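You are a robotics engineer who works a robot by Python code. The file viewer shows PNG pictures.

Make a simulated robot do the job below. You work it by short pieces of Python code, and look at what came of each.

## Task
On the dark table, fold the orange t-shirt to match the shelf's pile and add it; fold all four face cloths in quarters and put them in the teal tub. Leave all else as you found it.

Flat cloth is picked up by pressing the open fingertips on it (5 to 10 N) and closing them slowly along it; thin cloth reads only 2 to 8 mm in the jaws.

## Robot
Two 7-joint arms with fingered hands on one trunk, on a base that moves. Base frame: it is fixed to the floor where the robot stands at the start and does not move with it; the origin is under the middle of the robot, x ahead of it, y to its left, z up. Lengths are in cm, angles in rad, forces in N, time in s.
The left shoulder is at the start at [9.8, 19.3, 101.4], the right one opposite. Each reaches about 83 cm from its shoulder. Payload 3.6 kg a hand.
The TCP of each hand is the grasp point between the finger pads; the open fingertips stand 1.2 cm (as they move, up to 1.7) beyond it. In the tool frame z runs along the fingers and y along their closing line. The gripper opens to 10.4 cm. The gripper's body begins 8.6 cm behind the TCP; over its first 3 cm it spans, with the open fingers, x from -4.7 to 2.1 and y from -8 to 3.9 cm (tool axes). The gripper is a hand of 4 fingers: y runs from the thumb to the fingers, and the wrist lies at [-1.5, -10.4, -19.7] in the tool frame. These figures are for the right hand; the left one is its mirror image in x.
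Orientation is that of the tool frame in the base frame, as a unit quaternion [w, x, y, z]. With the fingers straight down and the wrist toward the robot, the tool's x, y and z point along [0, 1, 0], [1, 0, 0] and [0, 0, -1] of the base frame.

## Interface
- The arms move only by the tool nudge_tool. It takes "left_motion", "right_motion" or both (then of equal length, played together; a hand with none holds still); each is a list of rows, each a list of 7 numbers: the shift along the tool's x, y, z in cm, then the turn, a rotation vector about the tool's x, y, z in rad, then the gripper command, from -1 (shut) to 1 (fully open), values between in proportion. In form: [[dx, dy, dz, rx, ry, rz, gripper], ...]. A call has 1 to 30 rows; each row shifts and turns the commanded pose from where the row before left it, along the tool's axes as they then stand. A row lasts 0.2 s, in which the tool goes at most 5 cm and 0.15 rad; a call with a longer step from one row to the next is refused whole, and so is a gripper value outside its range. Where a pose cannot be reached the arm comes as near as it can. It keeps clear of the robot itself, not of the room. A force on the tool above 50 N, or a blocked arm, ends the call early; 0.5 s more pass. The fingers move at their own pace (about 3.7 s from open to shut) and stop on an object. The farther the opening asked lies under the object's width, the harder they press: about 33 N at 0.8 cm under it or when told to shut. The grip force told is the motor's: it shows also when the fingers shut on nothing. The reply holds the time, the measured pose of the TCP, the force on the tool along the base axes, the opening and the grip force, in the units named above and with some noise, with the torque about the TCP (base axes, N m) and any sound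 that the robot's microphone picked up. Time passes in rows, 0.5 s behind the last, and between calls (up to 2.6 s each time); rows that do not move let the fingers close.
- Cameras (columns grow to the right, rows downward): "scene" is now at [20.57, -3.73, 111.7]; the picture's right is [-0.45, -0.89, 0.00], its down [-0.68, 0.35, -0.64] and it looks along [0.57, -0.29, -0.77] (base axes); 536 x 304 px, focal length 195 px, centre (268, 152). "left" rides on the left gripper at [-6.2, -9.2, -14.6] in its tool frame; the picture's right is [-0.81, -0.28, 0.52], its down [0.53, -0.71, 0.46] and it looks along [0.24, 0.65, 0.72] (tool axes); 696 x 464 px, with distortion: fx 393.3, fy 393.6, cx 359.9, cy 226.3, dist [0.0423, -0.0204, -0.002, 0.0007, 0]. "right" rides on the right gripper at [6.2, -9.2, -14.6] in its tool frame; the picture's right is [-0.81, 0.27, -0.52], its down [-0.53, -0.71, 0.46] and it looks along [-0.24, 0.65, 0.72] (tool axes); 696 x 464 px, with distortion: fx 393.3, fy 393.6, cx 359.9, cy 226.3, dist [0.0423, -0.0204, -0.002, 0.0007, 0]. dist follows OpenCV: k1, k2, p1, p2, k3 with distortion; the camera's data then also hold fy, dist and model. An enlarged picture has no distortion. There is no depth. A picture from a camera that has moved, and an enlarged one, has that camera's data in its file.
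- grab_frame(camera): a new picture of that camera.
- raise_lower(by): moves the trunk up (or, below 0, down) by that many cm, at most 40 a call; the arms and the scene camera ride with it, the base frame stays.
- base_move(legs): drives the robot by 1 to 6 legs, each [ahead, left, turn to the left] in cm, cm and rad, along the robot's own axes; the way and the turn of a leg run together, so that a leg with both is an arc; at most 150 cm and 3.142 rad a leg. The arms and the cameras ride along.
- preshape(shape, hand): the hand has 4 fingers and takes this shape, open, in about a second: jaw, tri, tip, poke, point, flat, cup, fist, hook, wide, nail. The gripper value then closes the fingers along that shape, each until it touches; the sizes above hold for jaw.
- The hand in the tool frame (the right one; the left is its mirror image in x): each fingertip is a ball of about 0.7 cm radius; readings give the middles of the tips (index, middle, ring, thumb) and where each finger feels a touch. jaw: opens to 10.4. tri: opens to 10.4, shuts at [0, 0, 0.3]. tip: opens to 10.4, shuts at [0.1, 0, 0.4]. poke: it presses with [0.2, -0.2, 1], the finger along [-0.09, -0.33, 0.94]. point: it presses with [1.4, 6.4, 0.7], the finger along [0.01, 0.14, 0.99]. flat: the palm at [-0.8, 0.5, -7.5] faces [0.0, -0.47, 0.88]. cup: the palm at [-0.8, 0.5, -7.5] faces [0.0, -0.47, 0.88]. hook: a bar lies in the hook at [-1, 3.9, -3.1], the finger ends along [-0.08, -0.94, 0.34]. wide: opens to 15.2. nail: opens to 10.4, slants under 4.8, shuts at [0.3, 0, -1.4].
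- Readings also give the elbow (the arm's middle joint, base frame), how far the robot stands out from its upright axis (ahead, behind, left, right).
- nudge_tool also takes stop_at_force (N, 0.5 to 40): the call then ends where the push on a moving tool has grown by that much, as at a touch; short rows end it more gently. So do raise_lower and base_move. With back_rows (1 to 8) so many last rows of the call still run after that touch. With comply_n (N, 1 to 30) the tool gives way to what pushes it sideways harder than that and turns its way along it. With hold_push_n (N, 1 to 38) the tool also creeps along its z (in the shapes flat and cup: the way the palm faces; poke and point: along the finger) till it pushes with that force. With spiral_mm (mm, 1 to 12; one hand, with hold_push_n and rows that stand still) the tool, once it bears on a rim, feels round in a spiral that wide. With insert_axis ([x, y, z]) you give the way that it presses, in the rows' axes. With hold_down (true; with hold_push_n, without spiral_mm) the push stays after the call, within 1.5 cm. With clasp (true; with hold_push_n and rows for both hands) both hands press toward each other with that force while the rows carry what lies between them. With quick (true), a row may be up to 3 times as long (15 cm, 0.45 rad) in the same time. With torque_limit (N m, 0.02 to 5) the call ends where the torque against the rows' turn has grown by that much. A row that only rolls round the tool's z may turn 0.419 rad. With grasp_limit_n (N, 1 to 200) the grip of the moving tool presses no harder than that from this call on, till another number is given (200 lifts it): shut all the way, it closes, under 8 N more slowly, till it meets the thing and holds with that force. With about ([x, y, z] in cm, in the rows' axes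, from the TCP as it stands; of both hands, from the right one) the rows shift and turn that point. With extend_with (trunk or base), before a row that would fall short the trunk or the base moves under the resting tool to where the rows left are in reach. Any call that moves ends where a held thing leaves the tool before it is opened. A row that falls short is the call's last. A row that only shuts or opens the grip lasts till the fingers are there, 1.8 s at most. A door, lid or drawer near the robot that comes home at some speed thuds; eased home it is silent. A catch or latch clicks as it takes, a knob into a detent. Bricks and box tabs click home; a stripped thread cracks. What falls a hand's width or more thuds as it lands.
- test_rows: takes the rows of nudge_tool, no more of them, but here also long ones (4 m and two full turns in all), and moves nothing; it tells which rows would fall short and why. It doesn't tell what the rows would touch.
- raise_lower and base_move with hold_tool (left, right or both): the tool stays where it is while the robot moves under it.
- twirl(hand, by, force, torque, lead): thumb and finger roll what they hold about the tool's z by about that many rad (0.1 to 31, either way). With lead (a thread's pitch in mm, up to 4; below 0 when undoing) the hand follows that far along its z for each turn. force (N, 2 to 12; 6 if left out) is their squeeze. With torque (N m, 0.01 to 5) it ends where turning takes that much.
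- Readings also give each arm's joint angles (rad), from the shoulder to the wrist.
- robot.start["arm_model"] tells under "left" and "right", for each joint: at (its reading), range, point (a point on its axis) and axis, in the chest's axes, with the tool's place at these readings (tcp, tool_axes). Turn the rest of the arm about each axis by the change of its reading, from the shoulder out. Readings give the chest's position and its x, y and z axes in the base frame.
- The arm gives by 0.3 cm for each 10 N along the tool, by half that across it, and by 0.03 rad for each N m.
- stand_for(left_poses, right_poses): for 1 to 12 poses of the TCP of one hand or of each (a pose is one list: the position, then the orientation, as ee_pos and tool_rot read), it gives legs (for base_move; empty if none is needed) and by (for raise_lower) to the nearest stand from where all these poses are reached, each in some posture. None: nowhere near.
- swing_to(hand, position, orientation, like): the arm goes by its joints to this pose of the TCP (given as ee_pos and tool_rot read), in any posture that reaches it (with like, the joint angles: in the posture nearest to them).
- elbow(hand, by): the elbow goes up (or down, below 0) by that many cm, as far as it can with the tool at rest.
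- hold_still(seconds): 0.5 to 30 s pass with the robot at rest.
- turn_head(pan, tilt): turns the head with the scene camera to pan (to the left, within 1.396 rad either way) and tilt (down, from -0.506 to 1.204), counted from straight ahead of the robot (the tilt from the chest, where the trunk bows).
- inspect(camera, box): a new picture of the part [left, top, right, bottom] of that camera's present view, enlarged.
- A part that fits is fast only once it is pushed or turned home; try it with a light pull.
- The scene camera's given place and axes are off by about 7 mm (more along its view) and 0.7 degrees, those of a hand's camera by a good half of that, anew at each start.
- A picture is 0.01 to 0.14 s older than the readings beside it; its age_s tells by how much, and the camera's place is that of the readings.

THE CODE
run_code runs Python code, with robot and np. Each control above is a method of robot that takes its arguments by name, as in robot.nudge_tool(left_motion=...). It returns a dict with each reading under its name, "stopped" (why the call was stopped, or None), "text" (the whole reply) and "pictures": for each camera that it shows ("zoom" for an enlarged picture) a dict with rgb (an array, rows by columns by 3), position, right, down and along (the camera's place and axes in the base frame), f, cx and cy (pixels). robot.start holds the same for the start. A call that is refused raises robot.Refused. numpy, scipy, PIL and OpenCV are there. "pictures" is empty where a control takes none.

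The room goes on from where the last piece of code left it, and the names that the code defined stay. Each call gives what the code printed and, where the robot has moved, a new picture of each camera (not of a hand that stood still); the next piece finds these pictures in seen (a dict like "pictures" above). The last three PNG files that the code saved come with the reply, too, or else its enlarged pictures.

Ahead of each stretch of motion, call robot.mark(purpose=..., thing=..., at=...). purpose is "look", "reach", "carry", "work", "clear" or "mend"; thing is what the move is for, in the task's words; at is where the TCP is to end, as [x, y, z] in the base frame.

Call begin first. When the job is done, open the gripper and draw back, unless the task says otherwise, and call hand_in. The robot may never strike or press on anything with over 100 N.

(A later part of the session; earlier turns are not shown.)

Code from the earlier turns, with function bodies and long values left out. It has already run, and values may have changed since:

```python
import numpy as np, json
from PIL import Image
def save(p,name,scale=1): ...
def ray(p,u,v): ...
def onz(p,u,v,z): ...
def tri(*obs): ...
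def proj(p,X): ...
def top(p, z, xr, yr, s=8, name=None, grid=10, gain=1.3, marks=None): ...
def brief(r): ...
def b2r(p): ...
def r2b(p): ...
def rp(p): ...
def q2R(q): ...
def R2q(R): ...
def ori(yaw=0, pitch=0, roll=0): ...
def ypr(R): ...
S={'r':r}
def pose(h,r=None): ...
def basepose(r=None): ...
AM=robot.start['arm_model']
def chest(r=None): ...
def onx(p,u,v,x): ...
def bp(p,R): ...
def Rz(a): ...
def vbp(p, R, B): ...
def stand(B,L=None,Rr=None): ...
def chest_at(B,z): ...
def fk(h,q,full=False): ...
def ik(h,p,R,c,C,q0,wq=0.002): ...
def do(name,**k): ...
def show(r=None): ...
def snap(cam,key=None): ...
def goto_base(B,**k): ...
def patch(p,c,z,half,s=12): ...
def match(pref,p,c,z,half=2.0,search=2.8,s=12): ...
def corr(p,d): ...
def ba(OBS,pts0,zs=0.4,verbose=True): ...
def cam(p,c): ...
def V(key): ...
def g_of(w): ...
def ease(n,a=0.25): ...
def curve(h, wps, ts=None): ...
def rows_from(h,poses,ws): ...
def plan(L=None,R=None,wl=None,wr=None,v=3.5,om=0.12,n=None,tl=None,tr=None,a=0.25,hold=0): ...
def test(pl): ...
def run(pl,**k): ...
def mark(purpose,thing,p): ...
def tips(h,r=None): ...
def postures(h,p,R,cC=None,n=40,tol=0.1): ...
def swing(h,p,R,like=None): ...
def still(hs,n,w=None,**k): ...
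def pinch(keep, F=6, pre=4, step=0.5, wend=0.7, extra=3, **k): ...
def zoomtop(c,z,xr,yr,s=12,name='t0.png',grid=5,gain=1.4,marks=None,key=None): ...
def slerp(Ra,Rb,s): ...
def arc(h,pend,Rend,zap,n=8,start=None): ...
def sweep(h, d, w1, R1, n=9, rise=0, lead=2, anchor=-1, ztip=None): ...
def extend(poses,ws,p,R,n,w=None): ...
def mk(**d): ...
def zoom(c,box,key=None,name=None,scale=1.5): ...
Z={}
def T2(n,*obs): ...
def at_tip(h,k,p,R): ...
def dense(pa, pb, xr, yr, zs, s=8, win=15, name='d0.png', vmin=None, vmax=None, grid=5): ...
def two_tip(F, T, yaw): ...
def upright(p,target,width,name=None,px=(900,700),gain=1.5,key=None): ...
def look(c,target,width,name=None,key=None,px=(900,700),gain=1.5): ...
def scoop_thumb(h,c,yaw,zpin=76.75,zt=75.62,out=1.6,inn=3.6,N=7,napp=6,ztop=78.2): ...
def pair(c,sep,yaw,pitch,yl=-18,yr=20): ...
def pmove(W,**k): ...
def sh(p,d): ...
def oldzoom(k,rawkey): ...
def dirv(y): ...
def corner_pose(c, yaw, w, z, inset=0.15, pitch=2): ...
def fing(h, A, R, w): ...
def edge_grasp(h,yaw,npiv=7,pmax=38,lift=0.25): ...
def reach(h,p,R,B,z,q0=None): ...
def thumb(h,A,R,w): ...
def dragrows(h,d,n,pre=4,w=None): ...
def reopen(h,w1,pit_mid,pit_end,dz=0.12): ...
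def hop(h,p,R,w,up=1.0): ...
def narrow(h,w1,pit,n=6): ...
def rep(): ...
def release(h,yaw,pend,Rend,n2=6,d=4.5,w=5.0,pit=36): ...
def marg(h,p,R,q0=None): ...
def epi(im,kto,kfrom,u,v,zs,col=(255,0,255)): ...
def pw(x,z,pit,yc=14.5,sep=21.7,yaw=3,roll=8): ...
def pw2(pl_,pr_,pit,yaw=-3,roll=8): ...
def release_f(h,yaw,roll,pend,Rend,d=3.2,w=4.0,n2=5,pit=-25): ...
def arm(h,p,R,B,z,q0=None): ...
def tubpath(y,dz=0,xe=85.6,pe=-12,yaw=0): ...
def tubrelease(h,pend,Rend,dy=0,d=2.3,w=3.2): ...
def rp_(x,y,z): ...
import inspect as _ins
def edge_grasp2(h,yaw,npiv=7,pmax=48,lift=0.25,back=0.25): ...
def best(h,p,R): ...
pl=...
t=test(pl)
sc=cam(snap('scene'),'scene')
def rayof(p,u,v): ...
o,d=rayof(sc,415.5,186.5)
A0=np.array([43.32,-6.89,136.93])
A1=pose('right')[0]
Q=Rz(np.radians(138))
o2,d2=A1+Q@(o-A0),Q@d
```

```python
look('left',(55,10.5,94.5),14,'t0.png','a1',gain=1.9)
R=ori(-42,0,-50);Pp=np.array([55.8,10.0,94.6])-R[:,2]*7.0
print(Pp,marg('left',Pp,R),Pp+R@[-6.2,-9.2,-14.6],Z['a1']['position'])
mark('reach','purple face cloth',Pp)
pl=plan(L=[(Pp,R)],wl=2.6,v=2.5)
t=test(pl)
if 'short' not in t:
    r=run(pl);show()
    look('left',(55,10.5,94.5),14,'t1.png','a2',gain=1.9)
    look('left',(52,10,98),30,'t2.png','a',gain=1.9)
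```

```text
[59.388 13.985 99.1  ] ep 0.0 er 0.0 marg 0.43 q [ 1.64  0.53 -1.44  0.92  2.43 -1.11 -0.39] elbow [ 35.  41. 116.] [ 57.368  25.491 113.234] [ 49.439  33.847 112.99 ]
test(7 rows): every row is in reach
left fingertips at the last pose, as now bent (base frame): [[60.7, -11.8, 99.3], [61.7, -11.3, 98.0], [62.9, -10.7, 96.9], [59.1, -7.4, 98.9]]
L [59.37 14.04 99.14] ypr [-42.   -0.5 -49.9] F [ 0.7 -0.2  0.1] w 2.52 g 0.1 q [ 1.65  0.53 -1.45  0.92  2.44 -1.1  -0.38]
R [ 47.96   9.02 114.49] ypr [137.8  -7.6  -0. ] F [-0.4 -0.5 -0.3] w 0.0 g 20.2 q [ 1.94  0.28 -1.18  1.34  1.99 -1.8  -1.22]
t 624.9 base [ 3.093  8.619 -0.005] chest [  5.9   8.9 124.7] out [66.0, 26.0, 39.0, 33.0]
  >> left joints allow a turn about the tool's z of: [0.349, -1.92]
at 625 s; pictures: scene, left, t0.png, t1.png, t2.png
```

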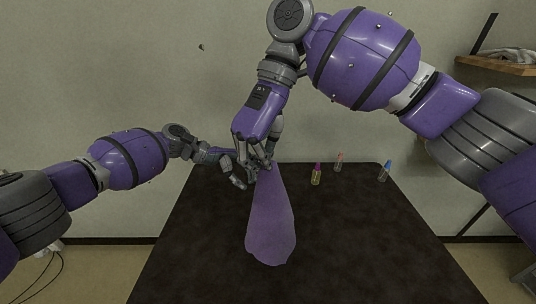

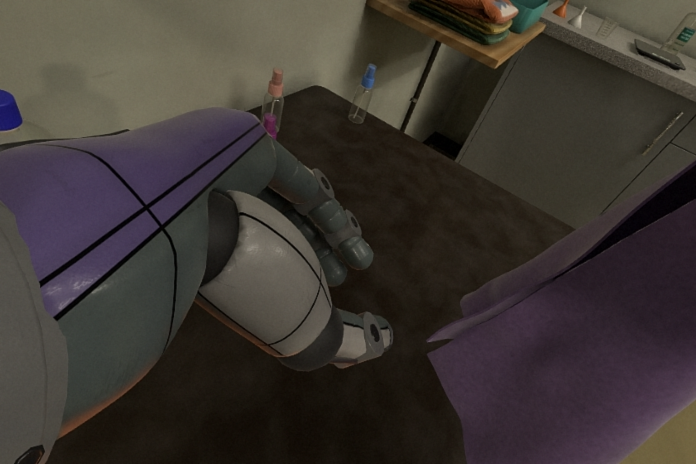

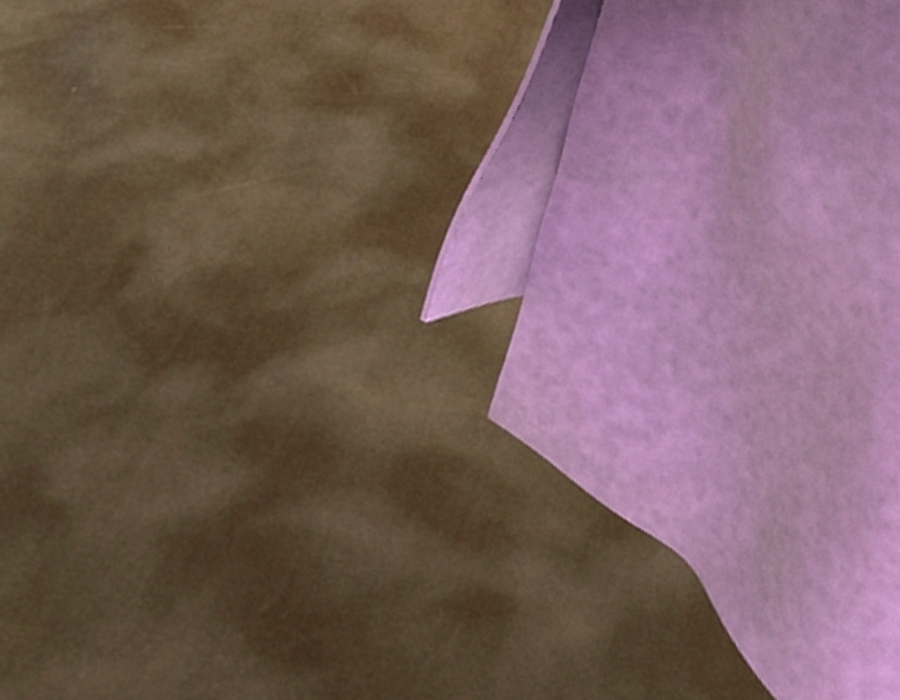

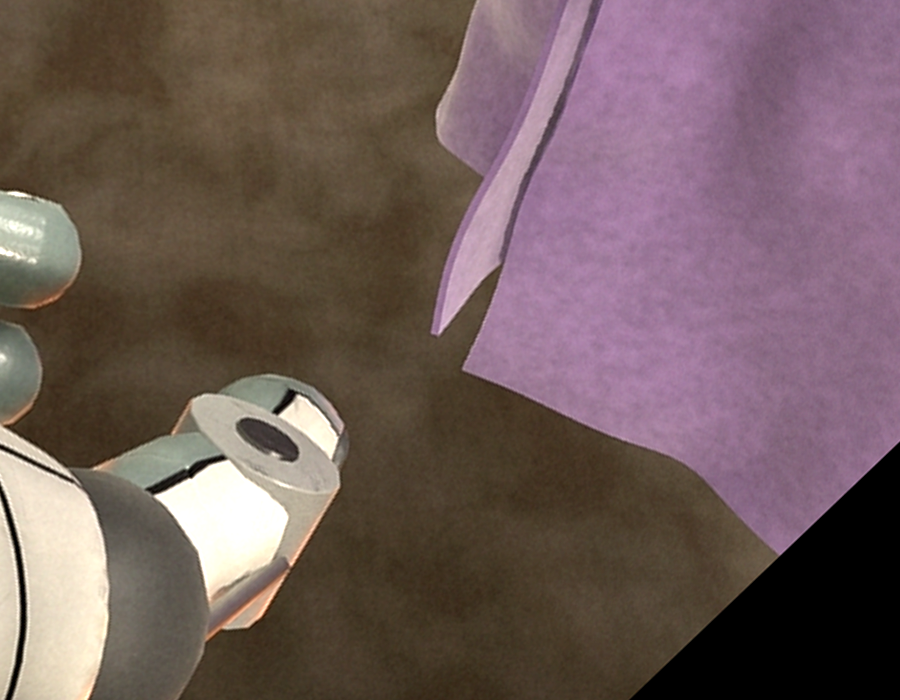

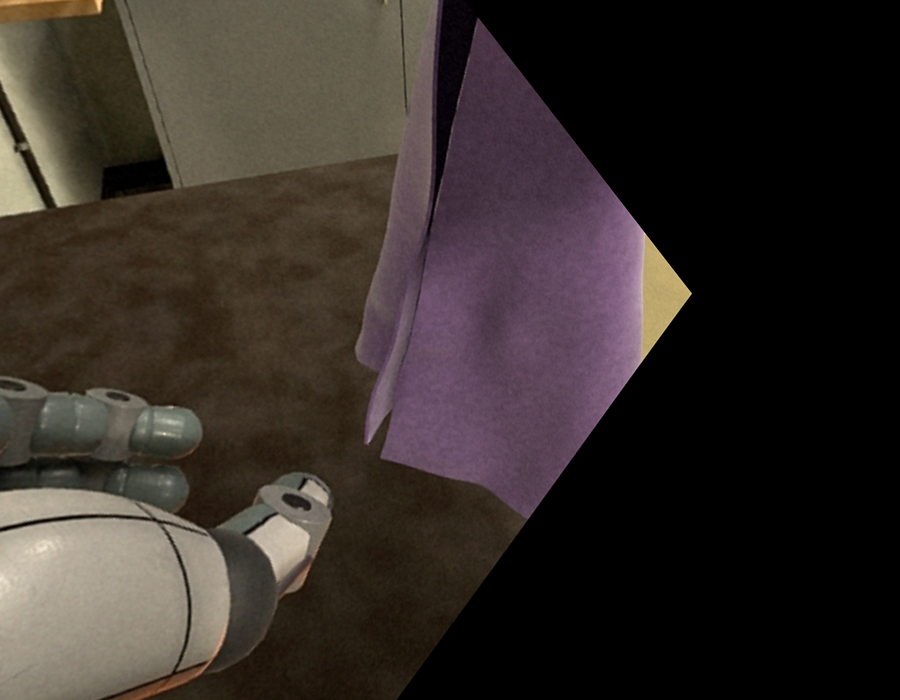

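```python
Bc=T2('B',('a1',424,321,1),('a2',435,335,1))
Dc=T2('D',('a1',489,417,1),('a2',464,370,1))
T2('Dkink',('a1',690,562,1),('a2',682,460,1))
print(np.linalg.norm(Bc-pose('right')[0]),np.linalg.norm(Dc-pose('right')[0]))
im=Z['a2']['rgb'].copy()
for (u,v),col in (((466,200),(255,0,0)),((520,295),(0,255,0)),((470,308),(0,255,255)),((540,225),(255,255,0)),((520,100),(255,0,255))):
    im=epi(im,'a2','a1',u,v,np.arange(91,100,0.5),col)
Image.fromarray(im).save('t0.png')
```

```text
B [55.3  10.85 95.29] [0.03, 0.03]
D [54.6   9.21 92.24] [0.05, 0.05]
Dkink [50.96 10.79 91.12] [0.01, 0.01]
20.63543598376205 23.21964737695642
at 625 s; pictures: t0.png
```

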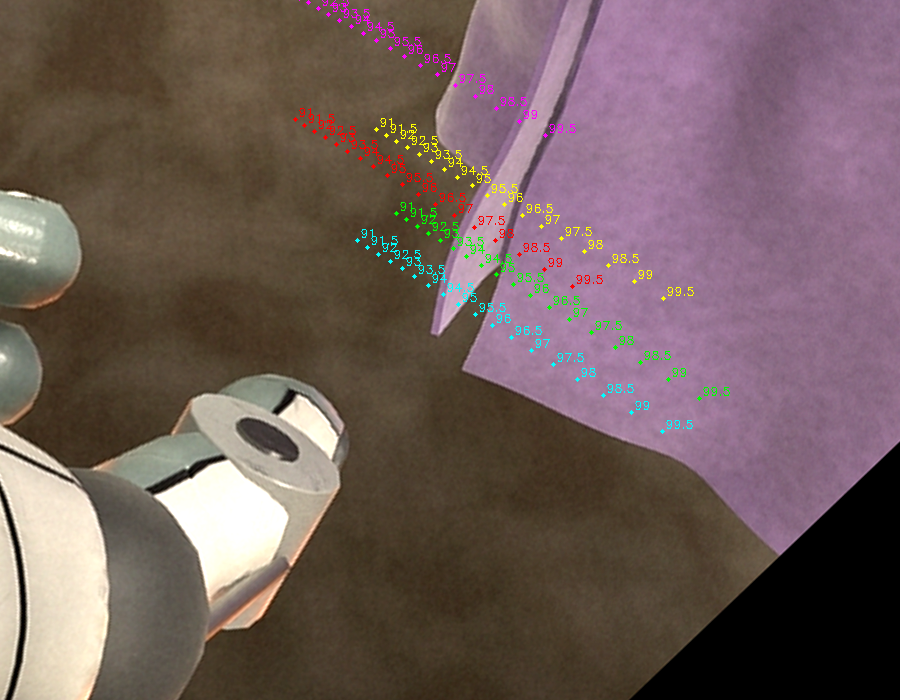

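```python
for nm,(u,v,z) in (('AB1',(466,200,97.25)),('AB2',(520,100,99.0)),('BC1',(470,308,95.15)),('BC2',(520,295,94.9)),('AD',(540,225,96.35))):
    print(nm,onz(Z['a1'],u,v,z).round(2))
```

```text
AB1 [54.78 10.4  97.25]
AB2 [54.03 10.33 99.  ]
BC1 [54.75 10.22 95.15]
BC2 [54.13  9.36 94.9 ]
AD [53.83  9.47 96.35]
at 625 s; pictures: none, as the robot has not moved
```

```python
eBC=np.array([-0.61,-0.78,-0.2]);eAB=np.array([-0.25,-0.22,0.94])
R=ori(-39,0,-50);G=Bc+1.45*eBC+1.55*eAB;T=G-0.35*R[:,2]
Tin=T+0.55*R[:,1]
print(G,T,marg('left',T,R))
mark('reach','purple face cloth',T)
pl=plan(L=[(Tin-3.2*R[:,2],R),(Tin,R)],wl=2.6,v=1.6)
t=test(pl)
if 'short' not in t:
    r=run(pl);show();rep()
    look('left',G,11,'t1.png','a2',gain=1.9)
```

```text
[54.028  9.378 96.457] [54.197  9.586 96.682] ep 0.0 er 0.0 marg 0.50 q [ 1.59  0.65 -1.52  1.33  2.36 -0.78 -0.22] elbow [ 33.  45. 115.]
test(6 rows): every row is in reach
left fingertips at the last pose, as now bent (base frame): [[54.5, -14.2, 96.9], [55.5, -13.6, 95.6], [56.6, -13.0, 94.5], [53.0, -10.4, 96.5]]
L [54.66  9.22 96.6 ] ypr [-38.8   0.4 -50. ] F [ 1.2 -0.3  0.1] w 2.52 g 0.0 q [ 1.6   0.64 -1.53  1.31  2.37 -0.77 -0.23]
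R [ 47.97   9.01 114.52] ypr [137.8  -7.7  -0.1] F [-0.2 -0.2 -0.1] w 0.0 g 20.2 q [ 1.94  0.28 -1.18  1.34  2.   -1.81 -1.21]
t 626.5 base [ 3.093  8.619 -0.005] chest [  6.    8.9 124.5] out [61.0, 26.0, 42.0, 33.0]
  >> left joints allow a turn about the tool's z of: [0.873, -2.269]
['left_ft_torque: [0.08, 0.06, -0.16]', 'right_ft_torque: [0.03, -0.02, -0.04]']
[[55.8, 7.42, 96.82], [56.46, 8.27, 95.48], [52.96, 10.27, 96.44]] [[47.57, 8.53, 114.17], [48.12, 10.44, 113.97], [48.53, 9.19, 114.35]]
at 627 s; pictures: scene, left, t1.png
```

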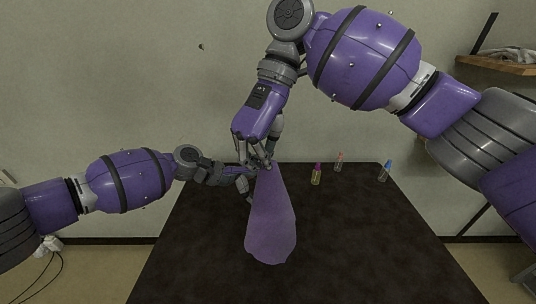

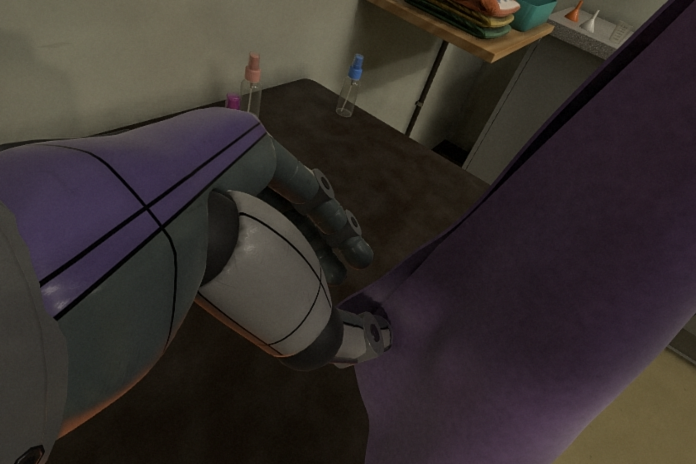

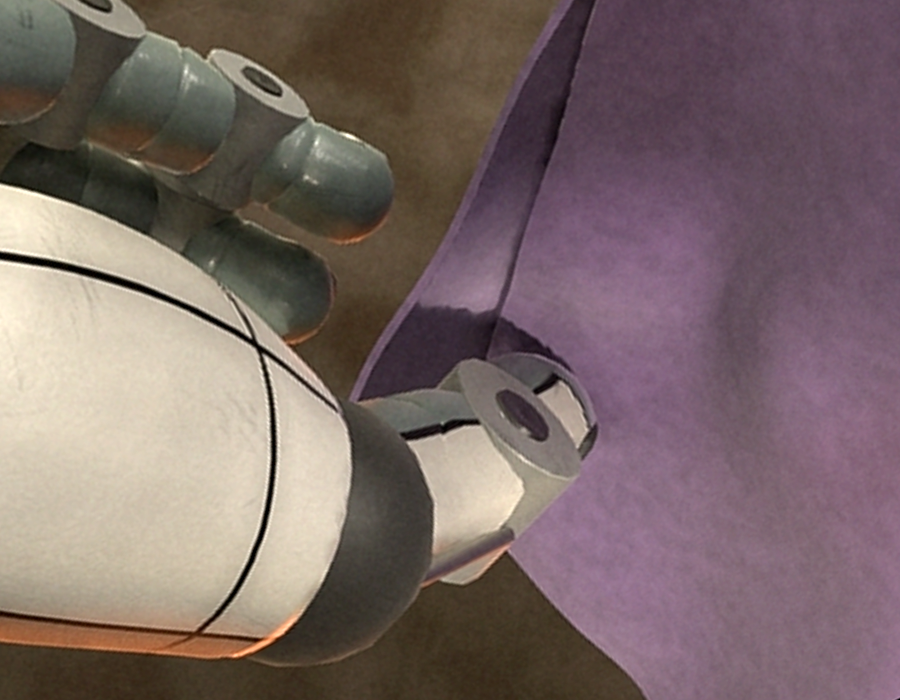

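```python
p,R=pose('left')
ps=[(p-R[:,1]*0.3,R),(p-R[:,1]*0.6,R),(p-R[:,1]*0.85,R),(p-R[:,1]*0.9,R),(p-R[:,1]*0.9,R),(p-R[:,1]*0.9,R),(p-R[:,1]*0.9,R)]
ws=[2.0,1.4,0,0,0,0,0]
r=run(mk(left=(ps,ws)),grasp_limit_n=20);show()
mark('work','purple face cloth',(56.5,14,99))
pl=plan(L=[((56.5,14,99),ori(-30,3,-44))],wl=0,v=1.8)
r=run(pl);show()
look('left',(54,11,98),20,'t1.png','a2',gain=1.9)
```

```text
L [54.    9.8  96.62] ypr [-38.8   0.4 -50. ] F [ 1.2 -0.6  0.2] w 0.0 g 19.5 q [ 1.6   0.66 -1.53  1.35  2.36 -0.76 -0.22]
R [ 47.97   9.01 114.48] ypr [137.8  -7.6  -0. ] F [-0.2 -0.1 -0.2] w 0.0 g 20.3 q [ 1.94  0.28 -1.18  1.34  2.   -1.81 -1.21]
t 629.3 base [ 3.093  8.619 -0.005] chest [  6.    8.9 124.5] out [60.0, 26.0, 43.0, 33.0]
  >> left_mean force: [0.76, -0.85, 0.07]
  >> right_mean force: [-0.23, 0.0, -0.17]
  >> left joints allow a turn about the tool's z of: [0.873, -2.269]
L [56.49 13.98 99.03] ypr [-30.2   2.7 -44.2] F [0.7 0.3 0.2] w 0.0 g 19.8 q [ 1.68  0.8  -1.57  1.48  2.24 -0.63 -0.07]
R [ 47.97   9.01 114.48] ypr [137.8  -7.6  -0. ] F [-0.2 -0.1 -0.2] w 0.0 g 19.7 q [ 1.94  0.28 -1.18  1.34  2.   -1.81 -1.21]
t 630.9 base [ 3.093  8.619 -0.005] chest [  6.    8.9 124.5] out [61.0, 26.0, 46.0, 33.0]
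  >> left joints allow a turn about the tool's z of: [1.222, -2.443]
at 633 s; pictures: scene, left, t1.png
```

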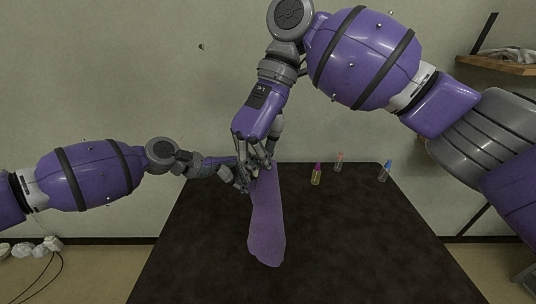

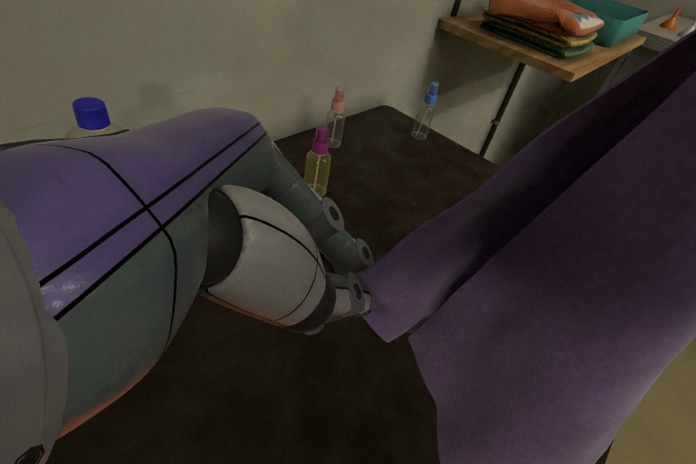

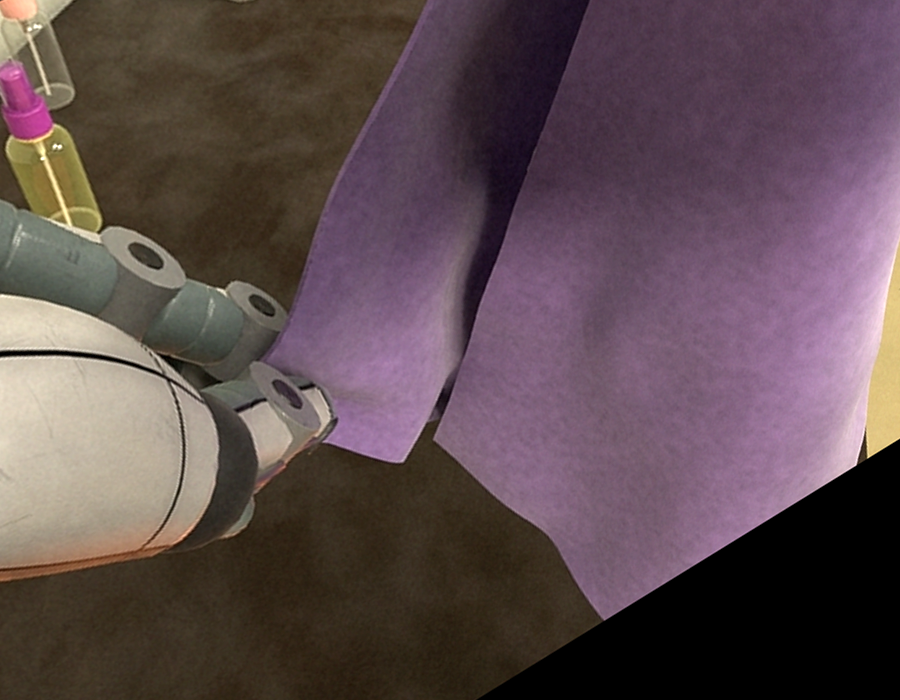

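```python
Lw,Rw=pw(58,105,5,sep=21.3)
mark('work','purple face cloth',Lw[0])
Lp=[((57,21,102),ori(-15,4,-20)),Lw];Rp=[((52.5,5,110),ori(70,0,-3)),Rw]
fl,fr=curve('left',Lp,[0.5,1]),curve('right',Rp,[0.5,1]);print([round(float(np.linalg.norm(fl(s)[0]-fr(s)[0])),1) for s in np.linspace(0,1,11)])
pl=plan(L=Lp,R=Rp,tl=[0.5,1],tr=[0.5,1],wl=0,wr=0,om=0.14,a=0.2)
t=test(pl)
if 'short' not in t:
    r=run(pl);show()
    look('scene',(58,14.5,93),40,'t0.png','b',gain=1.6)
    look('left',(58,14.5,90),40,'t1.png','a',gain=1.8)
    look('right',(58,14.5,90),40,'t2.png','c',gain=1.8)
```

```text
[18.3, 17.8, 17.6, 17.7, 18.1, 18.4, 18.9, 19.4, 20.1, 20.7, 21.3]
test(21 rows): every row is in reach
left fingertips at the last pose, as now bent (base frame): [[63.3, 0.7, 104.5], [64.2, 2.2, 104.6], [64.3, 3.9, 105.4], [63.2, 1.7, 104.8]]
right fingertips at the last pose, as now bent (base frame): [[55.5, -17.8, 104.7], [55.7, -19.8, 104.9], [54.3, -20.9, 105.4], [54.9, -18.7, 104.9]]
L [ 57.95  24.95 105.11] ypr [-2.9  5.5  7.9] F [ 0.9 -7.3 -1.1] w 0.0 g 20.2 q [ 2.36  0.76 -2.1   1.98  0.96 -1.1   1.35]
R [ 58.06   4.21 105.16] ypr [ 3.4  5.7 -7.4] F [-0.4  7.1  0.3] w 0.0 g 20.6 q [ 1.81  0.49 -1.41  1.85  0.74 -1.57  1.2 ]
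t 637.8 base [ 3.093  8.619 -0.005] chest [  5.9   8.9 124.6] out [60.0, 26.0, 46.0, 38.0]
  >> left joints allow a turn about the tool's z of: [3.491, -2.269]
  >> right joints allow a turn about the tool's z of: [2.269, -2.618]
at 642 s; pictures: scene, right, left, t0.png, t1.png, t2.png
```

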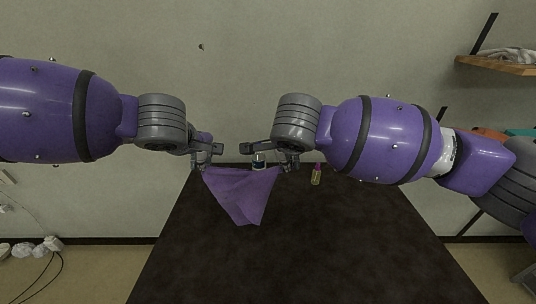

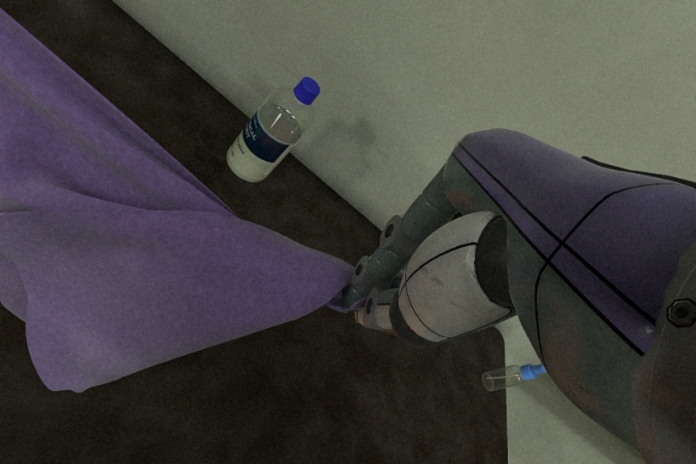

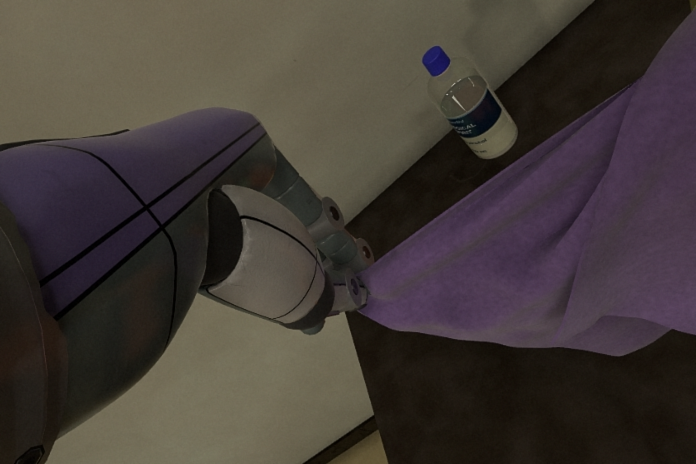

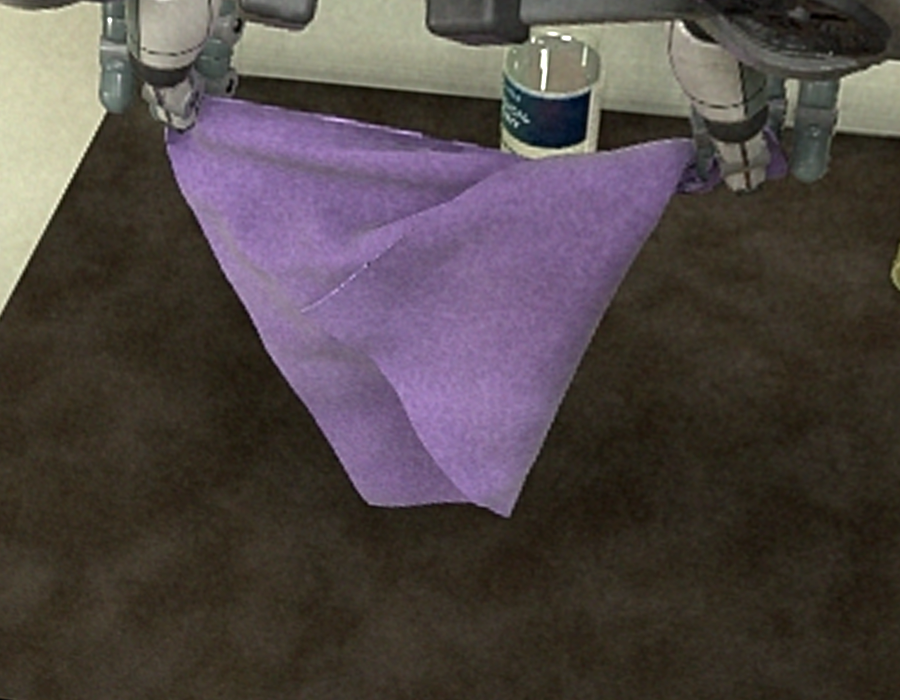

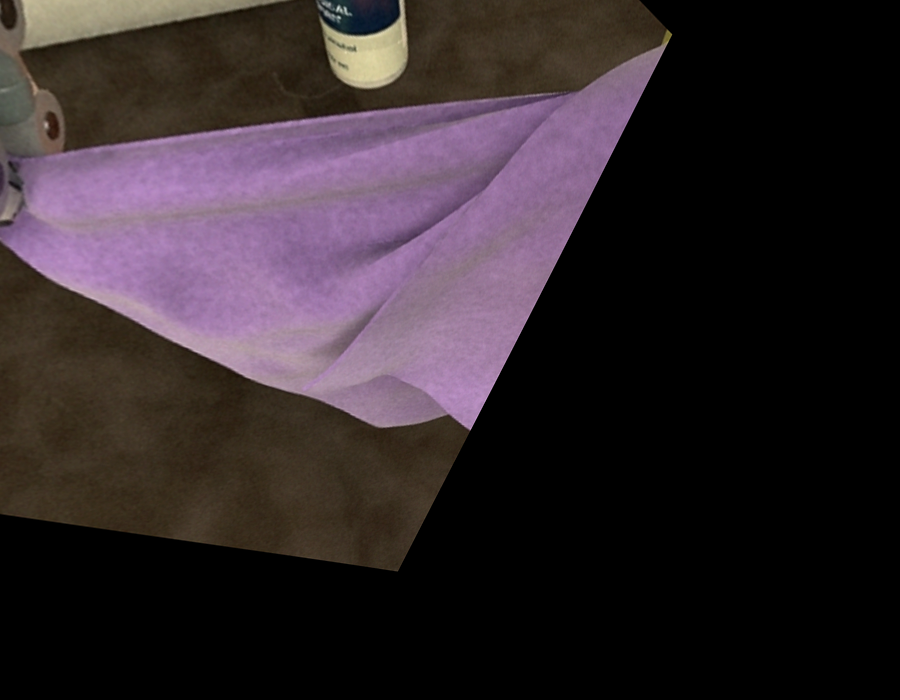

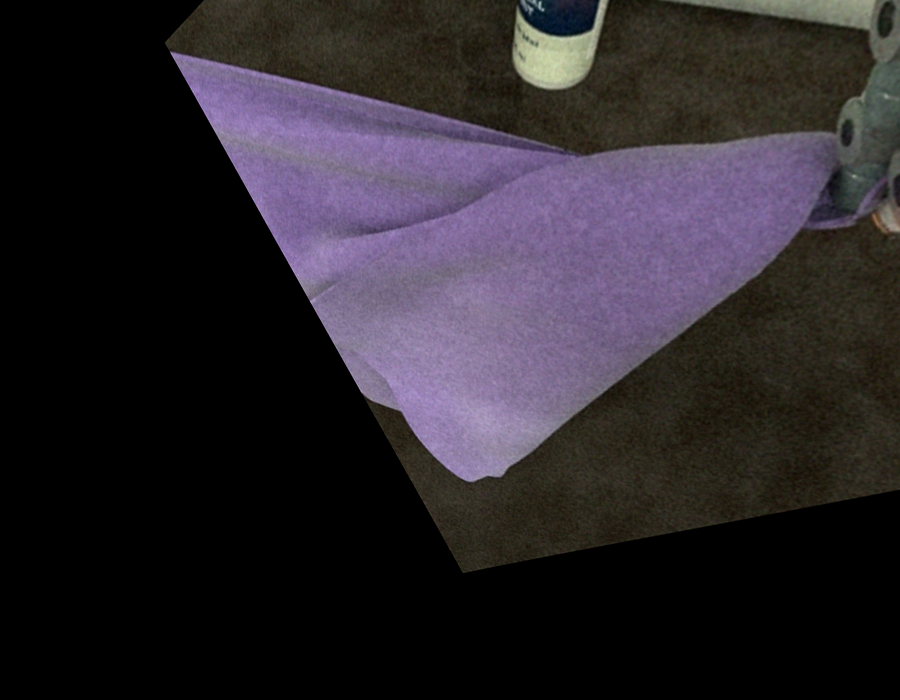

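```python
mark('mend','purple face cloth',(56,-2,104))
Lp=[((53,21,113.5),ori(-20,-20,14))];Rp=[((59,4,111.5),ori(8,-5,5))]
print(marg('left',np.array(Lp[0][0],float),Lp[0][1]))
fl,fr=curve('left',Lp),curve('right',Rp);print([round(float(np.linalg.norm(fl(s)[0]-fr(s)[0])),1) for s in np.linspace(0,1,6)])
e=ease(7)
psl=[fl(s) for s in e];psr=[fr(s) for s in e];wl=[0]*7;wr=[0]*7
for i in range(5): psr.append(psr[-1]);wr.append(3.4)
extend(psr,wr,(58,-3,111),ori(10,-3,22),5)
psl+=[psl[-1]]*(len(psr)-len(psl));wl=[0]*len(psl)
pl=mk(left=(psl,wl),right=(psr,wr));t=test(pl)
if 'short' not in t:
    r=run(pl);show()
    look('scene',(54,17,97),40,'t0.png','b',gain=1.6)
    look('right',(54,17,97),40,'t2.png','c',gain=1.8)
```

```text
ep 0.0 er 0.0 marg 0.54 q [ 2.43  0.58 -1.86  1.72  1.61 -1.41  0.64] elbow [ 33.  43. 136.]
[20.7, 20.0, 19.4, 18.9, 18.5, 18.1]
test(17 rows): every row is in reach
left fingertips at the last pose, as now bent (base frame): [[56.9, -0.9, 112.7], [58.3, 0.1, 112.8], [59.0, 1.4, 114.1], [57.5, -0.2, 113.3]]
right fingertips at the last pose, as now bent (base frame): [[52.8, -24.2, 110.9], [53.1, -26.0, 110.2], [51.9, -27.4, 109.9], [52.2, -25.2, 110.7]]
L [ 53.05  21.16 113.42] ypr [-20.3 -20.2  13.7] F [ 0.9 -0.2 -0.8] w 0.0 g 20.1 q [ 2.5   0.56 -1.96  1.72  1.68 -1.34  0.62]
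R [ 58.05  -3.29 111.07] ypr [ 9.6 -3.5 21.3] F [ 0.8 -0.2  0. ] w 3.43 g 0.0 q [ 1.7   0.83 -1.06  1.75  1.33 -1.26  0.82]
t 647.2 base [ 3.093  8.619 -0.005] chest [  5.9   8.9 124.6] out [62.0, 26.0, 41.0, 48.0]
  >> left joints allow a turn about the tool's z of: [1.745, -2.094]
  >> right joints allow a turn about the tool's z of: [2.269, -1.92]
at 650 s; pictures: scene, right, left, t0.png, t2.png
```

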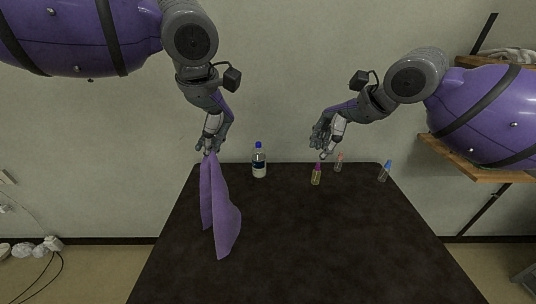

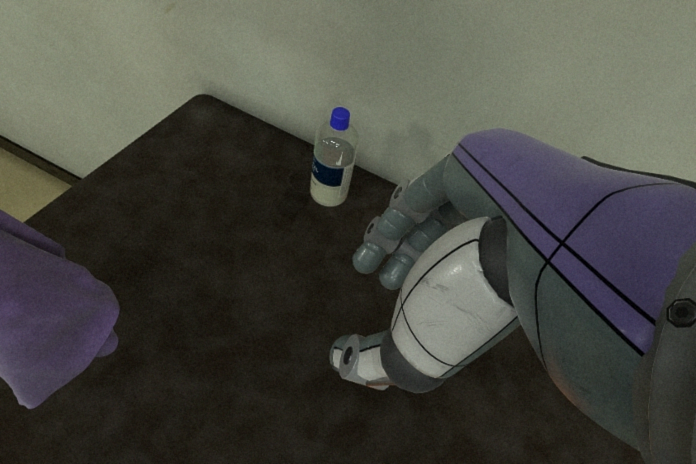

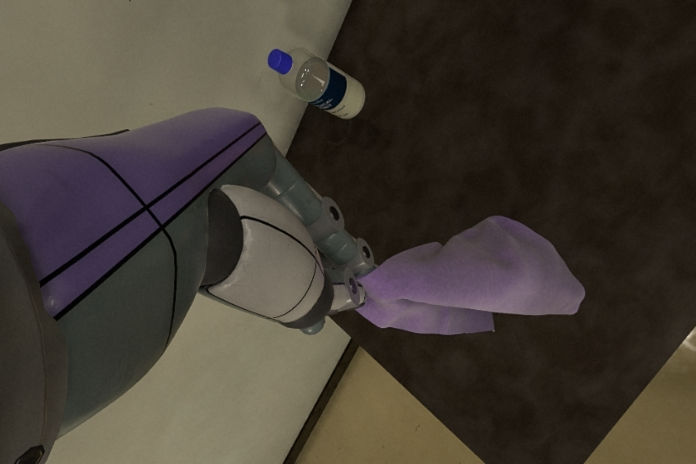

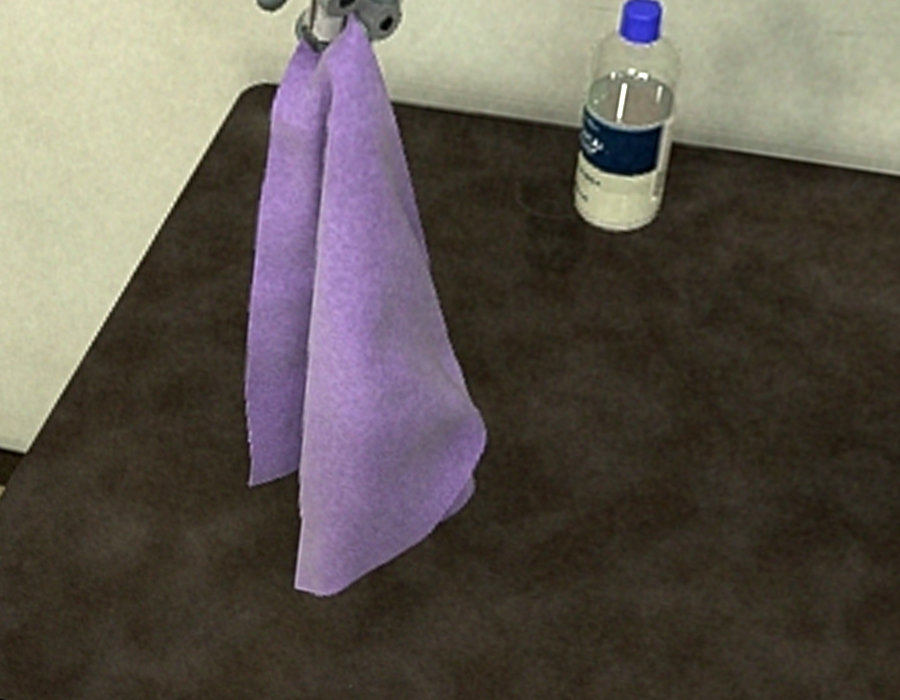

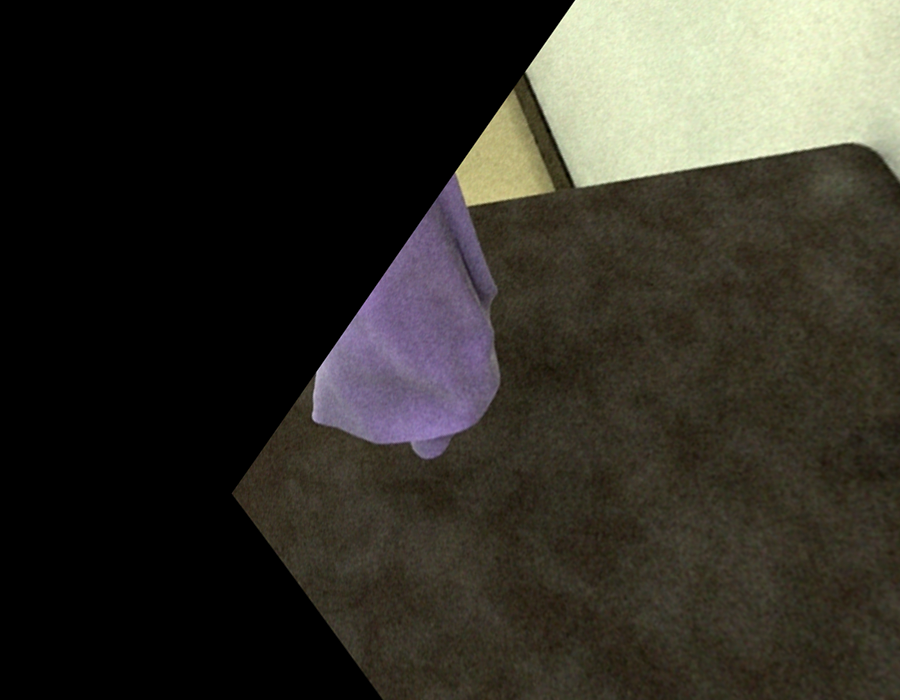

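```python
look('left',(51,20,97),22,'t1.png','a',gain=1.8)
look('scene',(53,21,107),16,'t0.png','b2',gain=1.6)
look('right',(53,21,92),24,'t2.png','c',gain=1.8)
```

```text
at 655 s; pictures: t1.png, t0.png, t2.png
```

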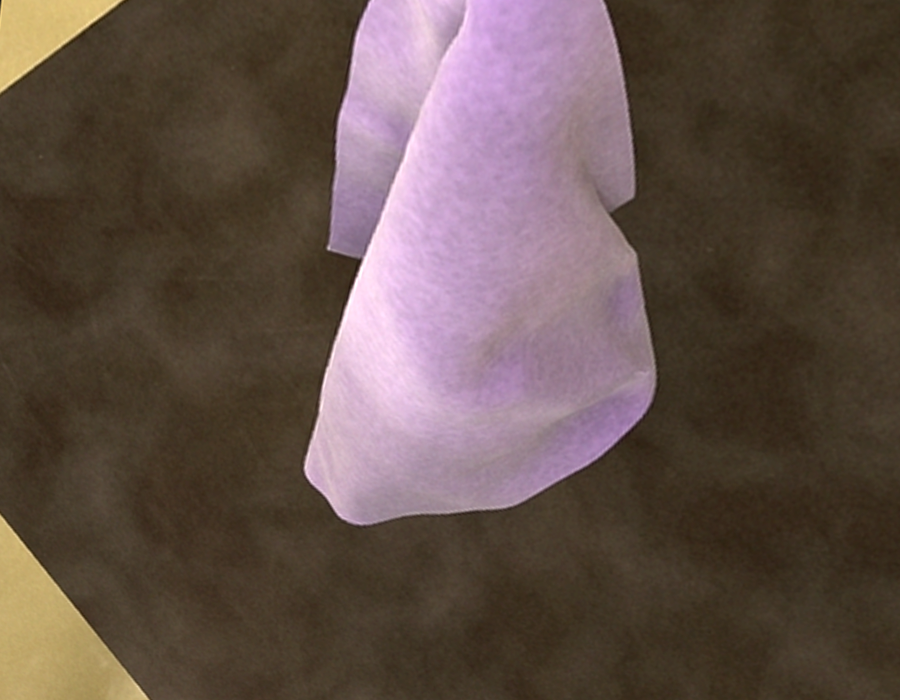

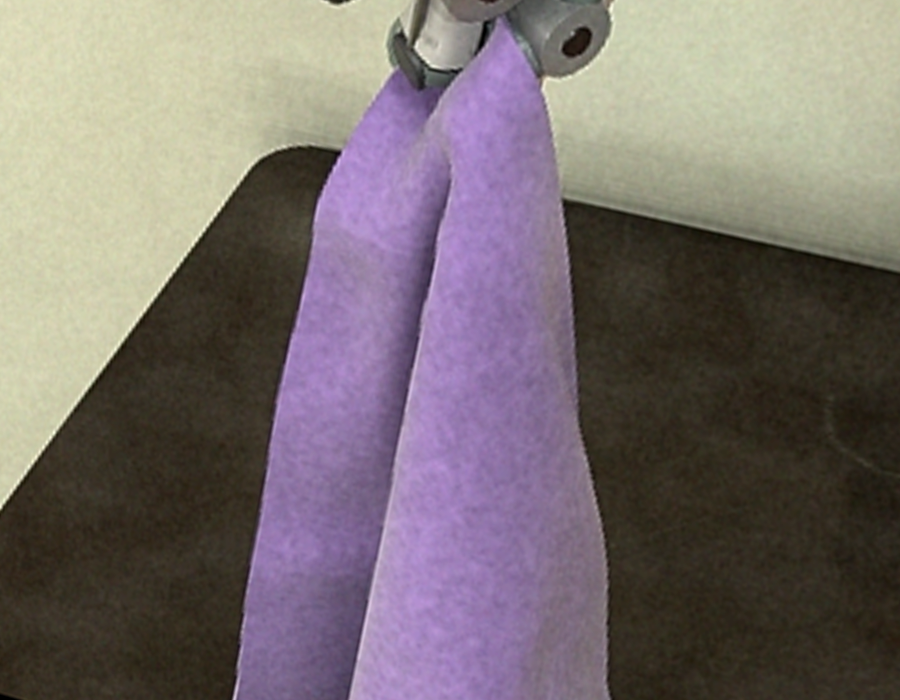

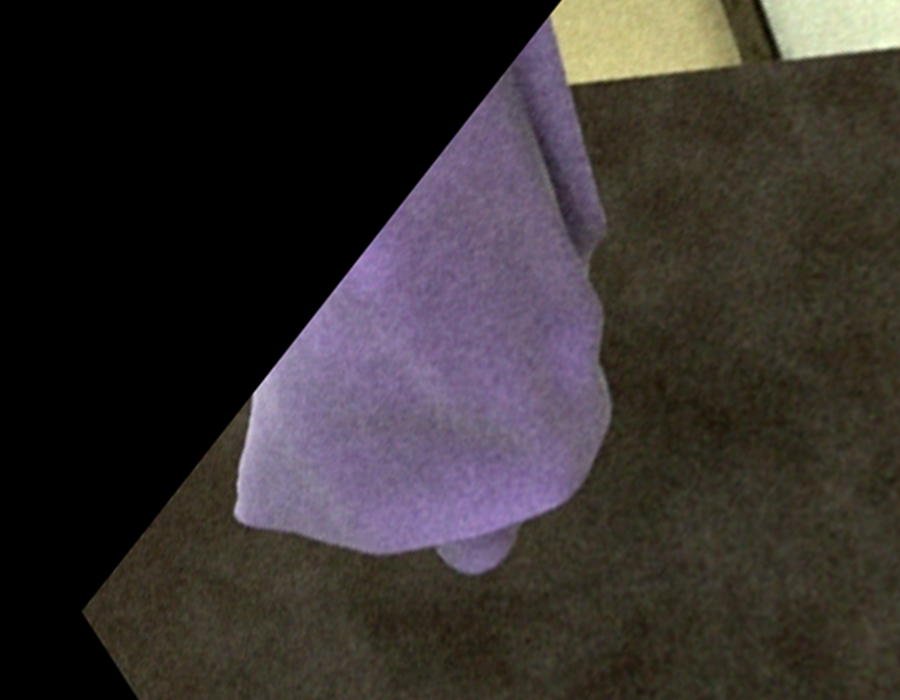

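```python
pL=pose('left')[0]
for nm,obs in (('leftcorner',[('b',250,485,1),('a',329,249,1)]),('front',[('b',297,587,1),('a',305,468,1),('c',237,518,1)]),('back',[('a',635,197,1),('c',605,232,1)]),('blob',[('b',468,498,1),('c',478,570,1)]),('rightbulge',[('b',486,435,1),('a',655,385,1),('c',575,490,1)]),('low',[('b',440,520,1),('a',512,506,1),('c',380,553,1)])):
    X=T2(nm,*obs);print('   d',np.linalg.norm(X-pL).round(1))
look('scene',(52,20,92),22,'t0.png','b3',gain=1.7)
```

```text
leftcorner [52.2  27.43 85.68] [0.17, 0.17]
   d 28.5
front [46.93 22.37 84.41] [1.06, 0.25, 1.22]
   d 29.7
back [56.6  19.69 98.06] [0.14, 0.14]
   d 15.8
blob [52.9  16.08 87.95] [0.41, 0.41]
   d 26.0
rightbulge [55.57 16.31 90.44] [1.11, 0.44, 0.76]
   d 23.6
low [50.53 16.74 88.88] [0.17, 0.1, 0.13]
   d 25.1
at 655 s; pictures: t0.png
```

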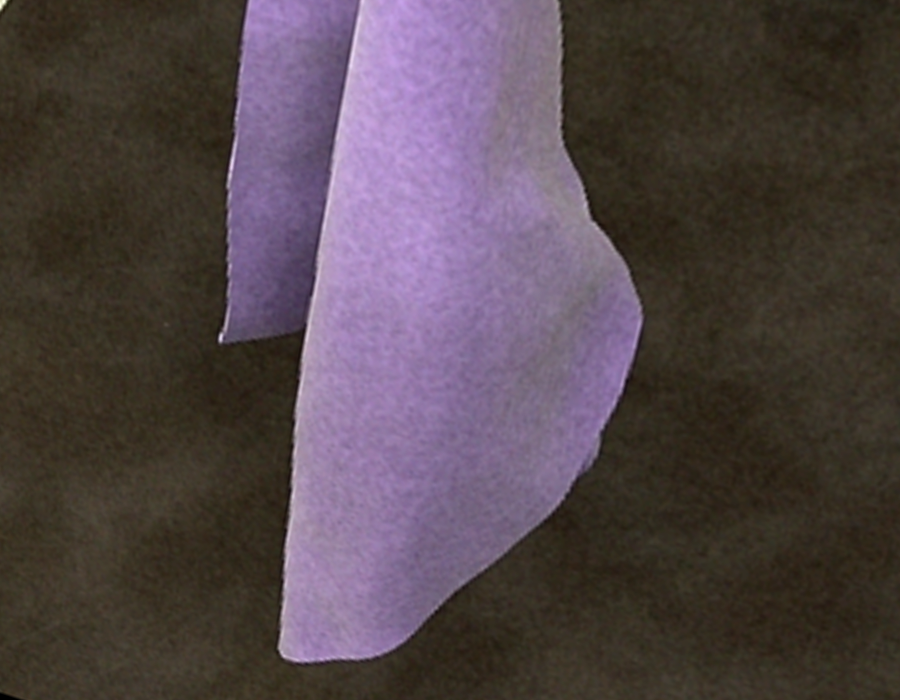

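```python
p0,R0l=pose('left');pr,Rr=pose('right')
R1=ori(-85,-12,5);p1=np.array([51,19,114.])
zs=[11,0,11,0,0,0];ss=[0.15,0.35,0.55,0.75,0.92,1]
psl=[(p0+(p1-p0)*s+[0,0,z],slerp(R0l,R1,s)) for z,s in zip(zs,ss)]
pr1=np.array([55,0,101.]);Rr1=ori(8,0,45)
psr=[(pr+(pr1-pr)*s,slerp(Rr,Rr1,s)) for s in ease(6)]
pl=mk(left=(psl,[0]*6),right=(psr,[3.0]*6));t=test(pl)
for p,R in psl: print(marg('left',p,R))
if 'short' not in t:
    mark('mend','purple face cloth',p1)
    r=run(pl,quick=True);show()
    look('scene',(51,19,97),40,'t0.png','b',gain=1.6)
    look('right',(51,19,93),30,'t2.png','c',gain=1.8)
```

```text
test(6 rows): every row is in reach
left fingertips at the last pose, as now bent (base frame): [[53.7, -1.8, 113.3], [55.2, -2.6, 113.2], [57.0, -2.4, 114.2], [54.6, -2.0, 114.0]]
right fingertips at the last pose, as now bent (base frame): [[53.4, -20.6, 101.1], [53.1, -21.8, 99.9], [52.9, -23.1, 99.0], [48.5, -19.9, 100.7]]
ep 0.0 er 0.0 marg 0.36 q [ 2.61  0.55 -1.82  1.53  1.85 -1.5   0.32] elbow [ 30.  42. 141.]
ep 0.0 er 0.0 marg 0.52 q [ 2.45  0.66 -1.88  1.76  1.74 -1.24  0.24] elbow [ 31.  45. 136.]
ep 0.0 er 0.0 marg 0.44 q [ 2.53  0.63 -1.69  1.55  1.95 -1.45 -0.1 ] elbow [ 31.  44. 139.]
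ep 0.0 er 0.0 marg 0.62 q [ 2.35  0.73 -1.75  1.74  1.88 -1.22 -0.26] elbow [ 31.  47. 133.]
ep 0.0 er 0.0 marg 0.67 q [ 2.29  0.74 -1.68  1.72  1.95 -1.24 -0.47] elbow [ 32.  47. 132.]
ep 0.0 er 0.0 marg 0.70 q [ 2.26  0.74 -1.65  1.7   1.98 -1.26 -0.57] elbow [ 32.  47. 132.]
L [ 51.11  19.08 114.02] ypr [-84.5 -12.2   5.3] F [ 0.9  0.  -0.3] w 0.0 g 20.5 q [ 2.31  0.74 -1.7   1.7   2.   -1.24 -0.57]
R [ 54.97  -0.01 100.93] ypr [ 8.1  0.  44.7] F [ 1.7 -1.2  0.5] w 3.17 g 0.0 q [ 1.26  0.96 -1.01  1.86  1.36 -0.69  0.84]
t 656.2 base [ 3.102  8.622 -0.005] chest [  6.    8.9 124.5] out [59.0, 26.0, 45.0, 51.0]
  >> left joints allow a turn about the tool's z of: [2.269, -3.665]
  >> right joints allow a turn about the tool's z of: [2.967, -2.269]
at 659 s; pictures: scene, right, left, t0.png, t2.png
```

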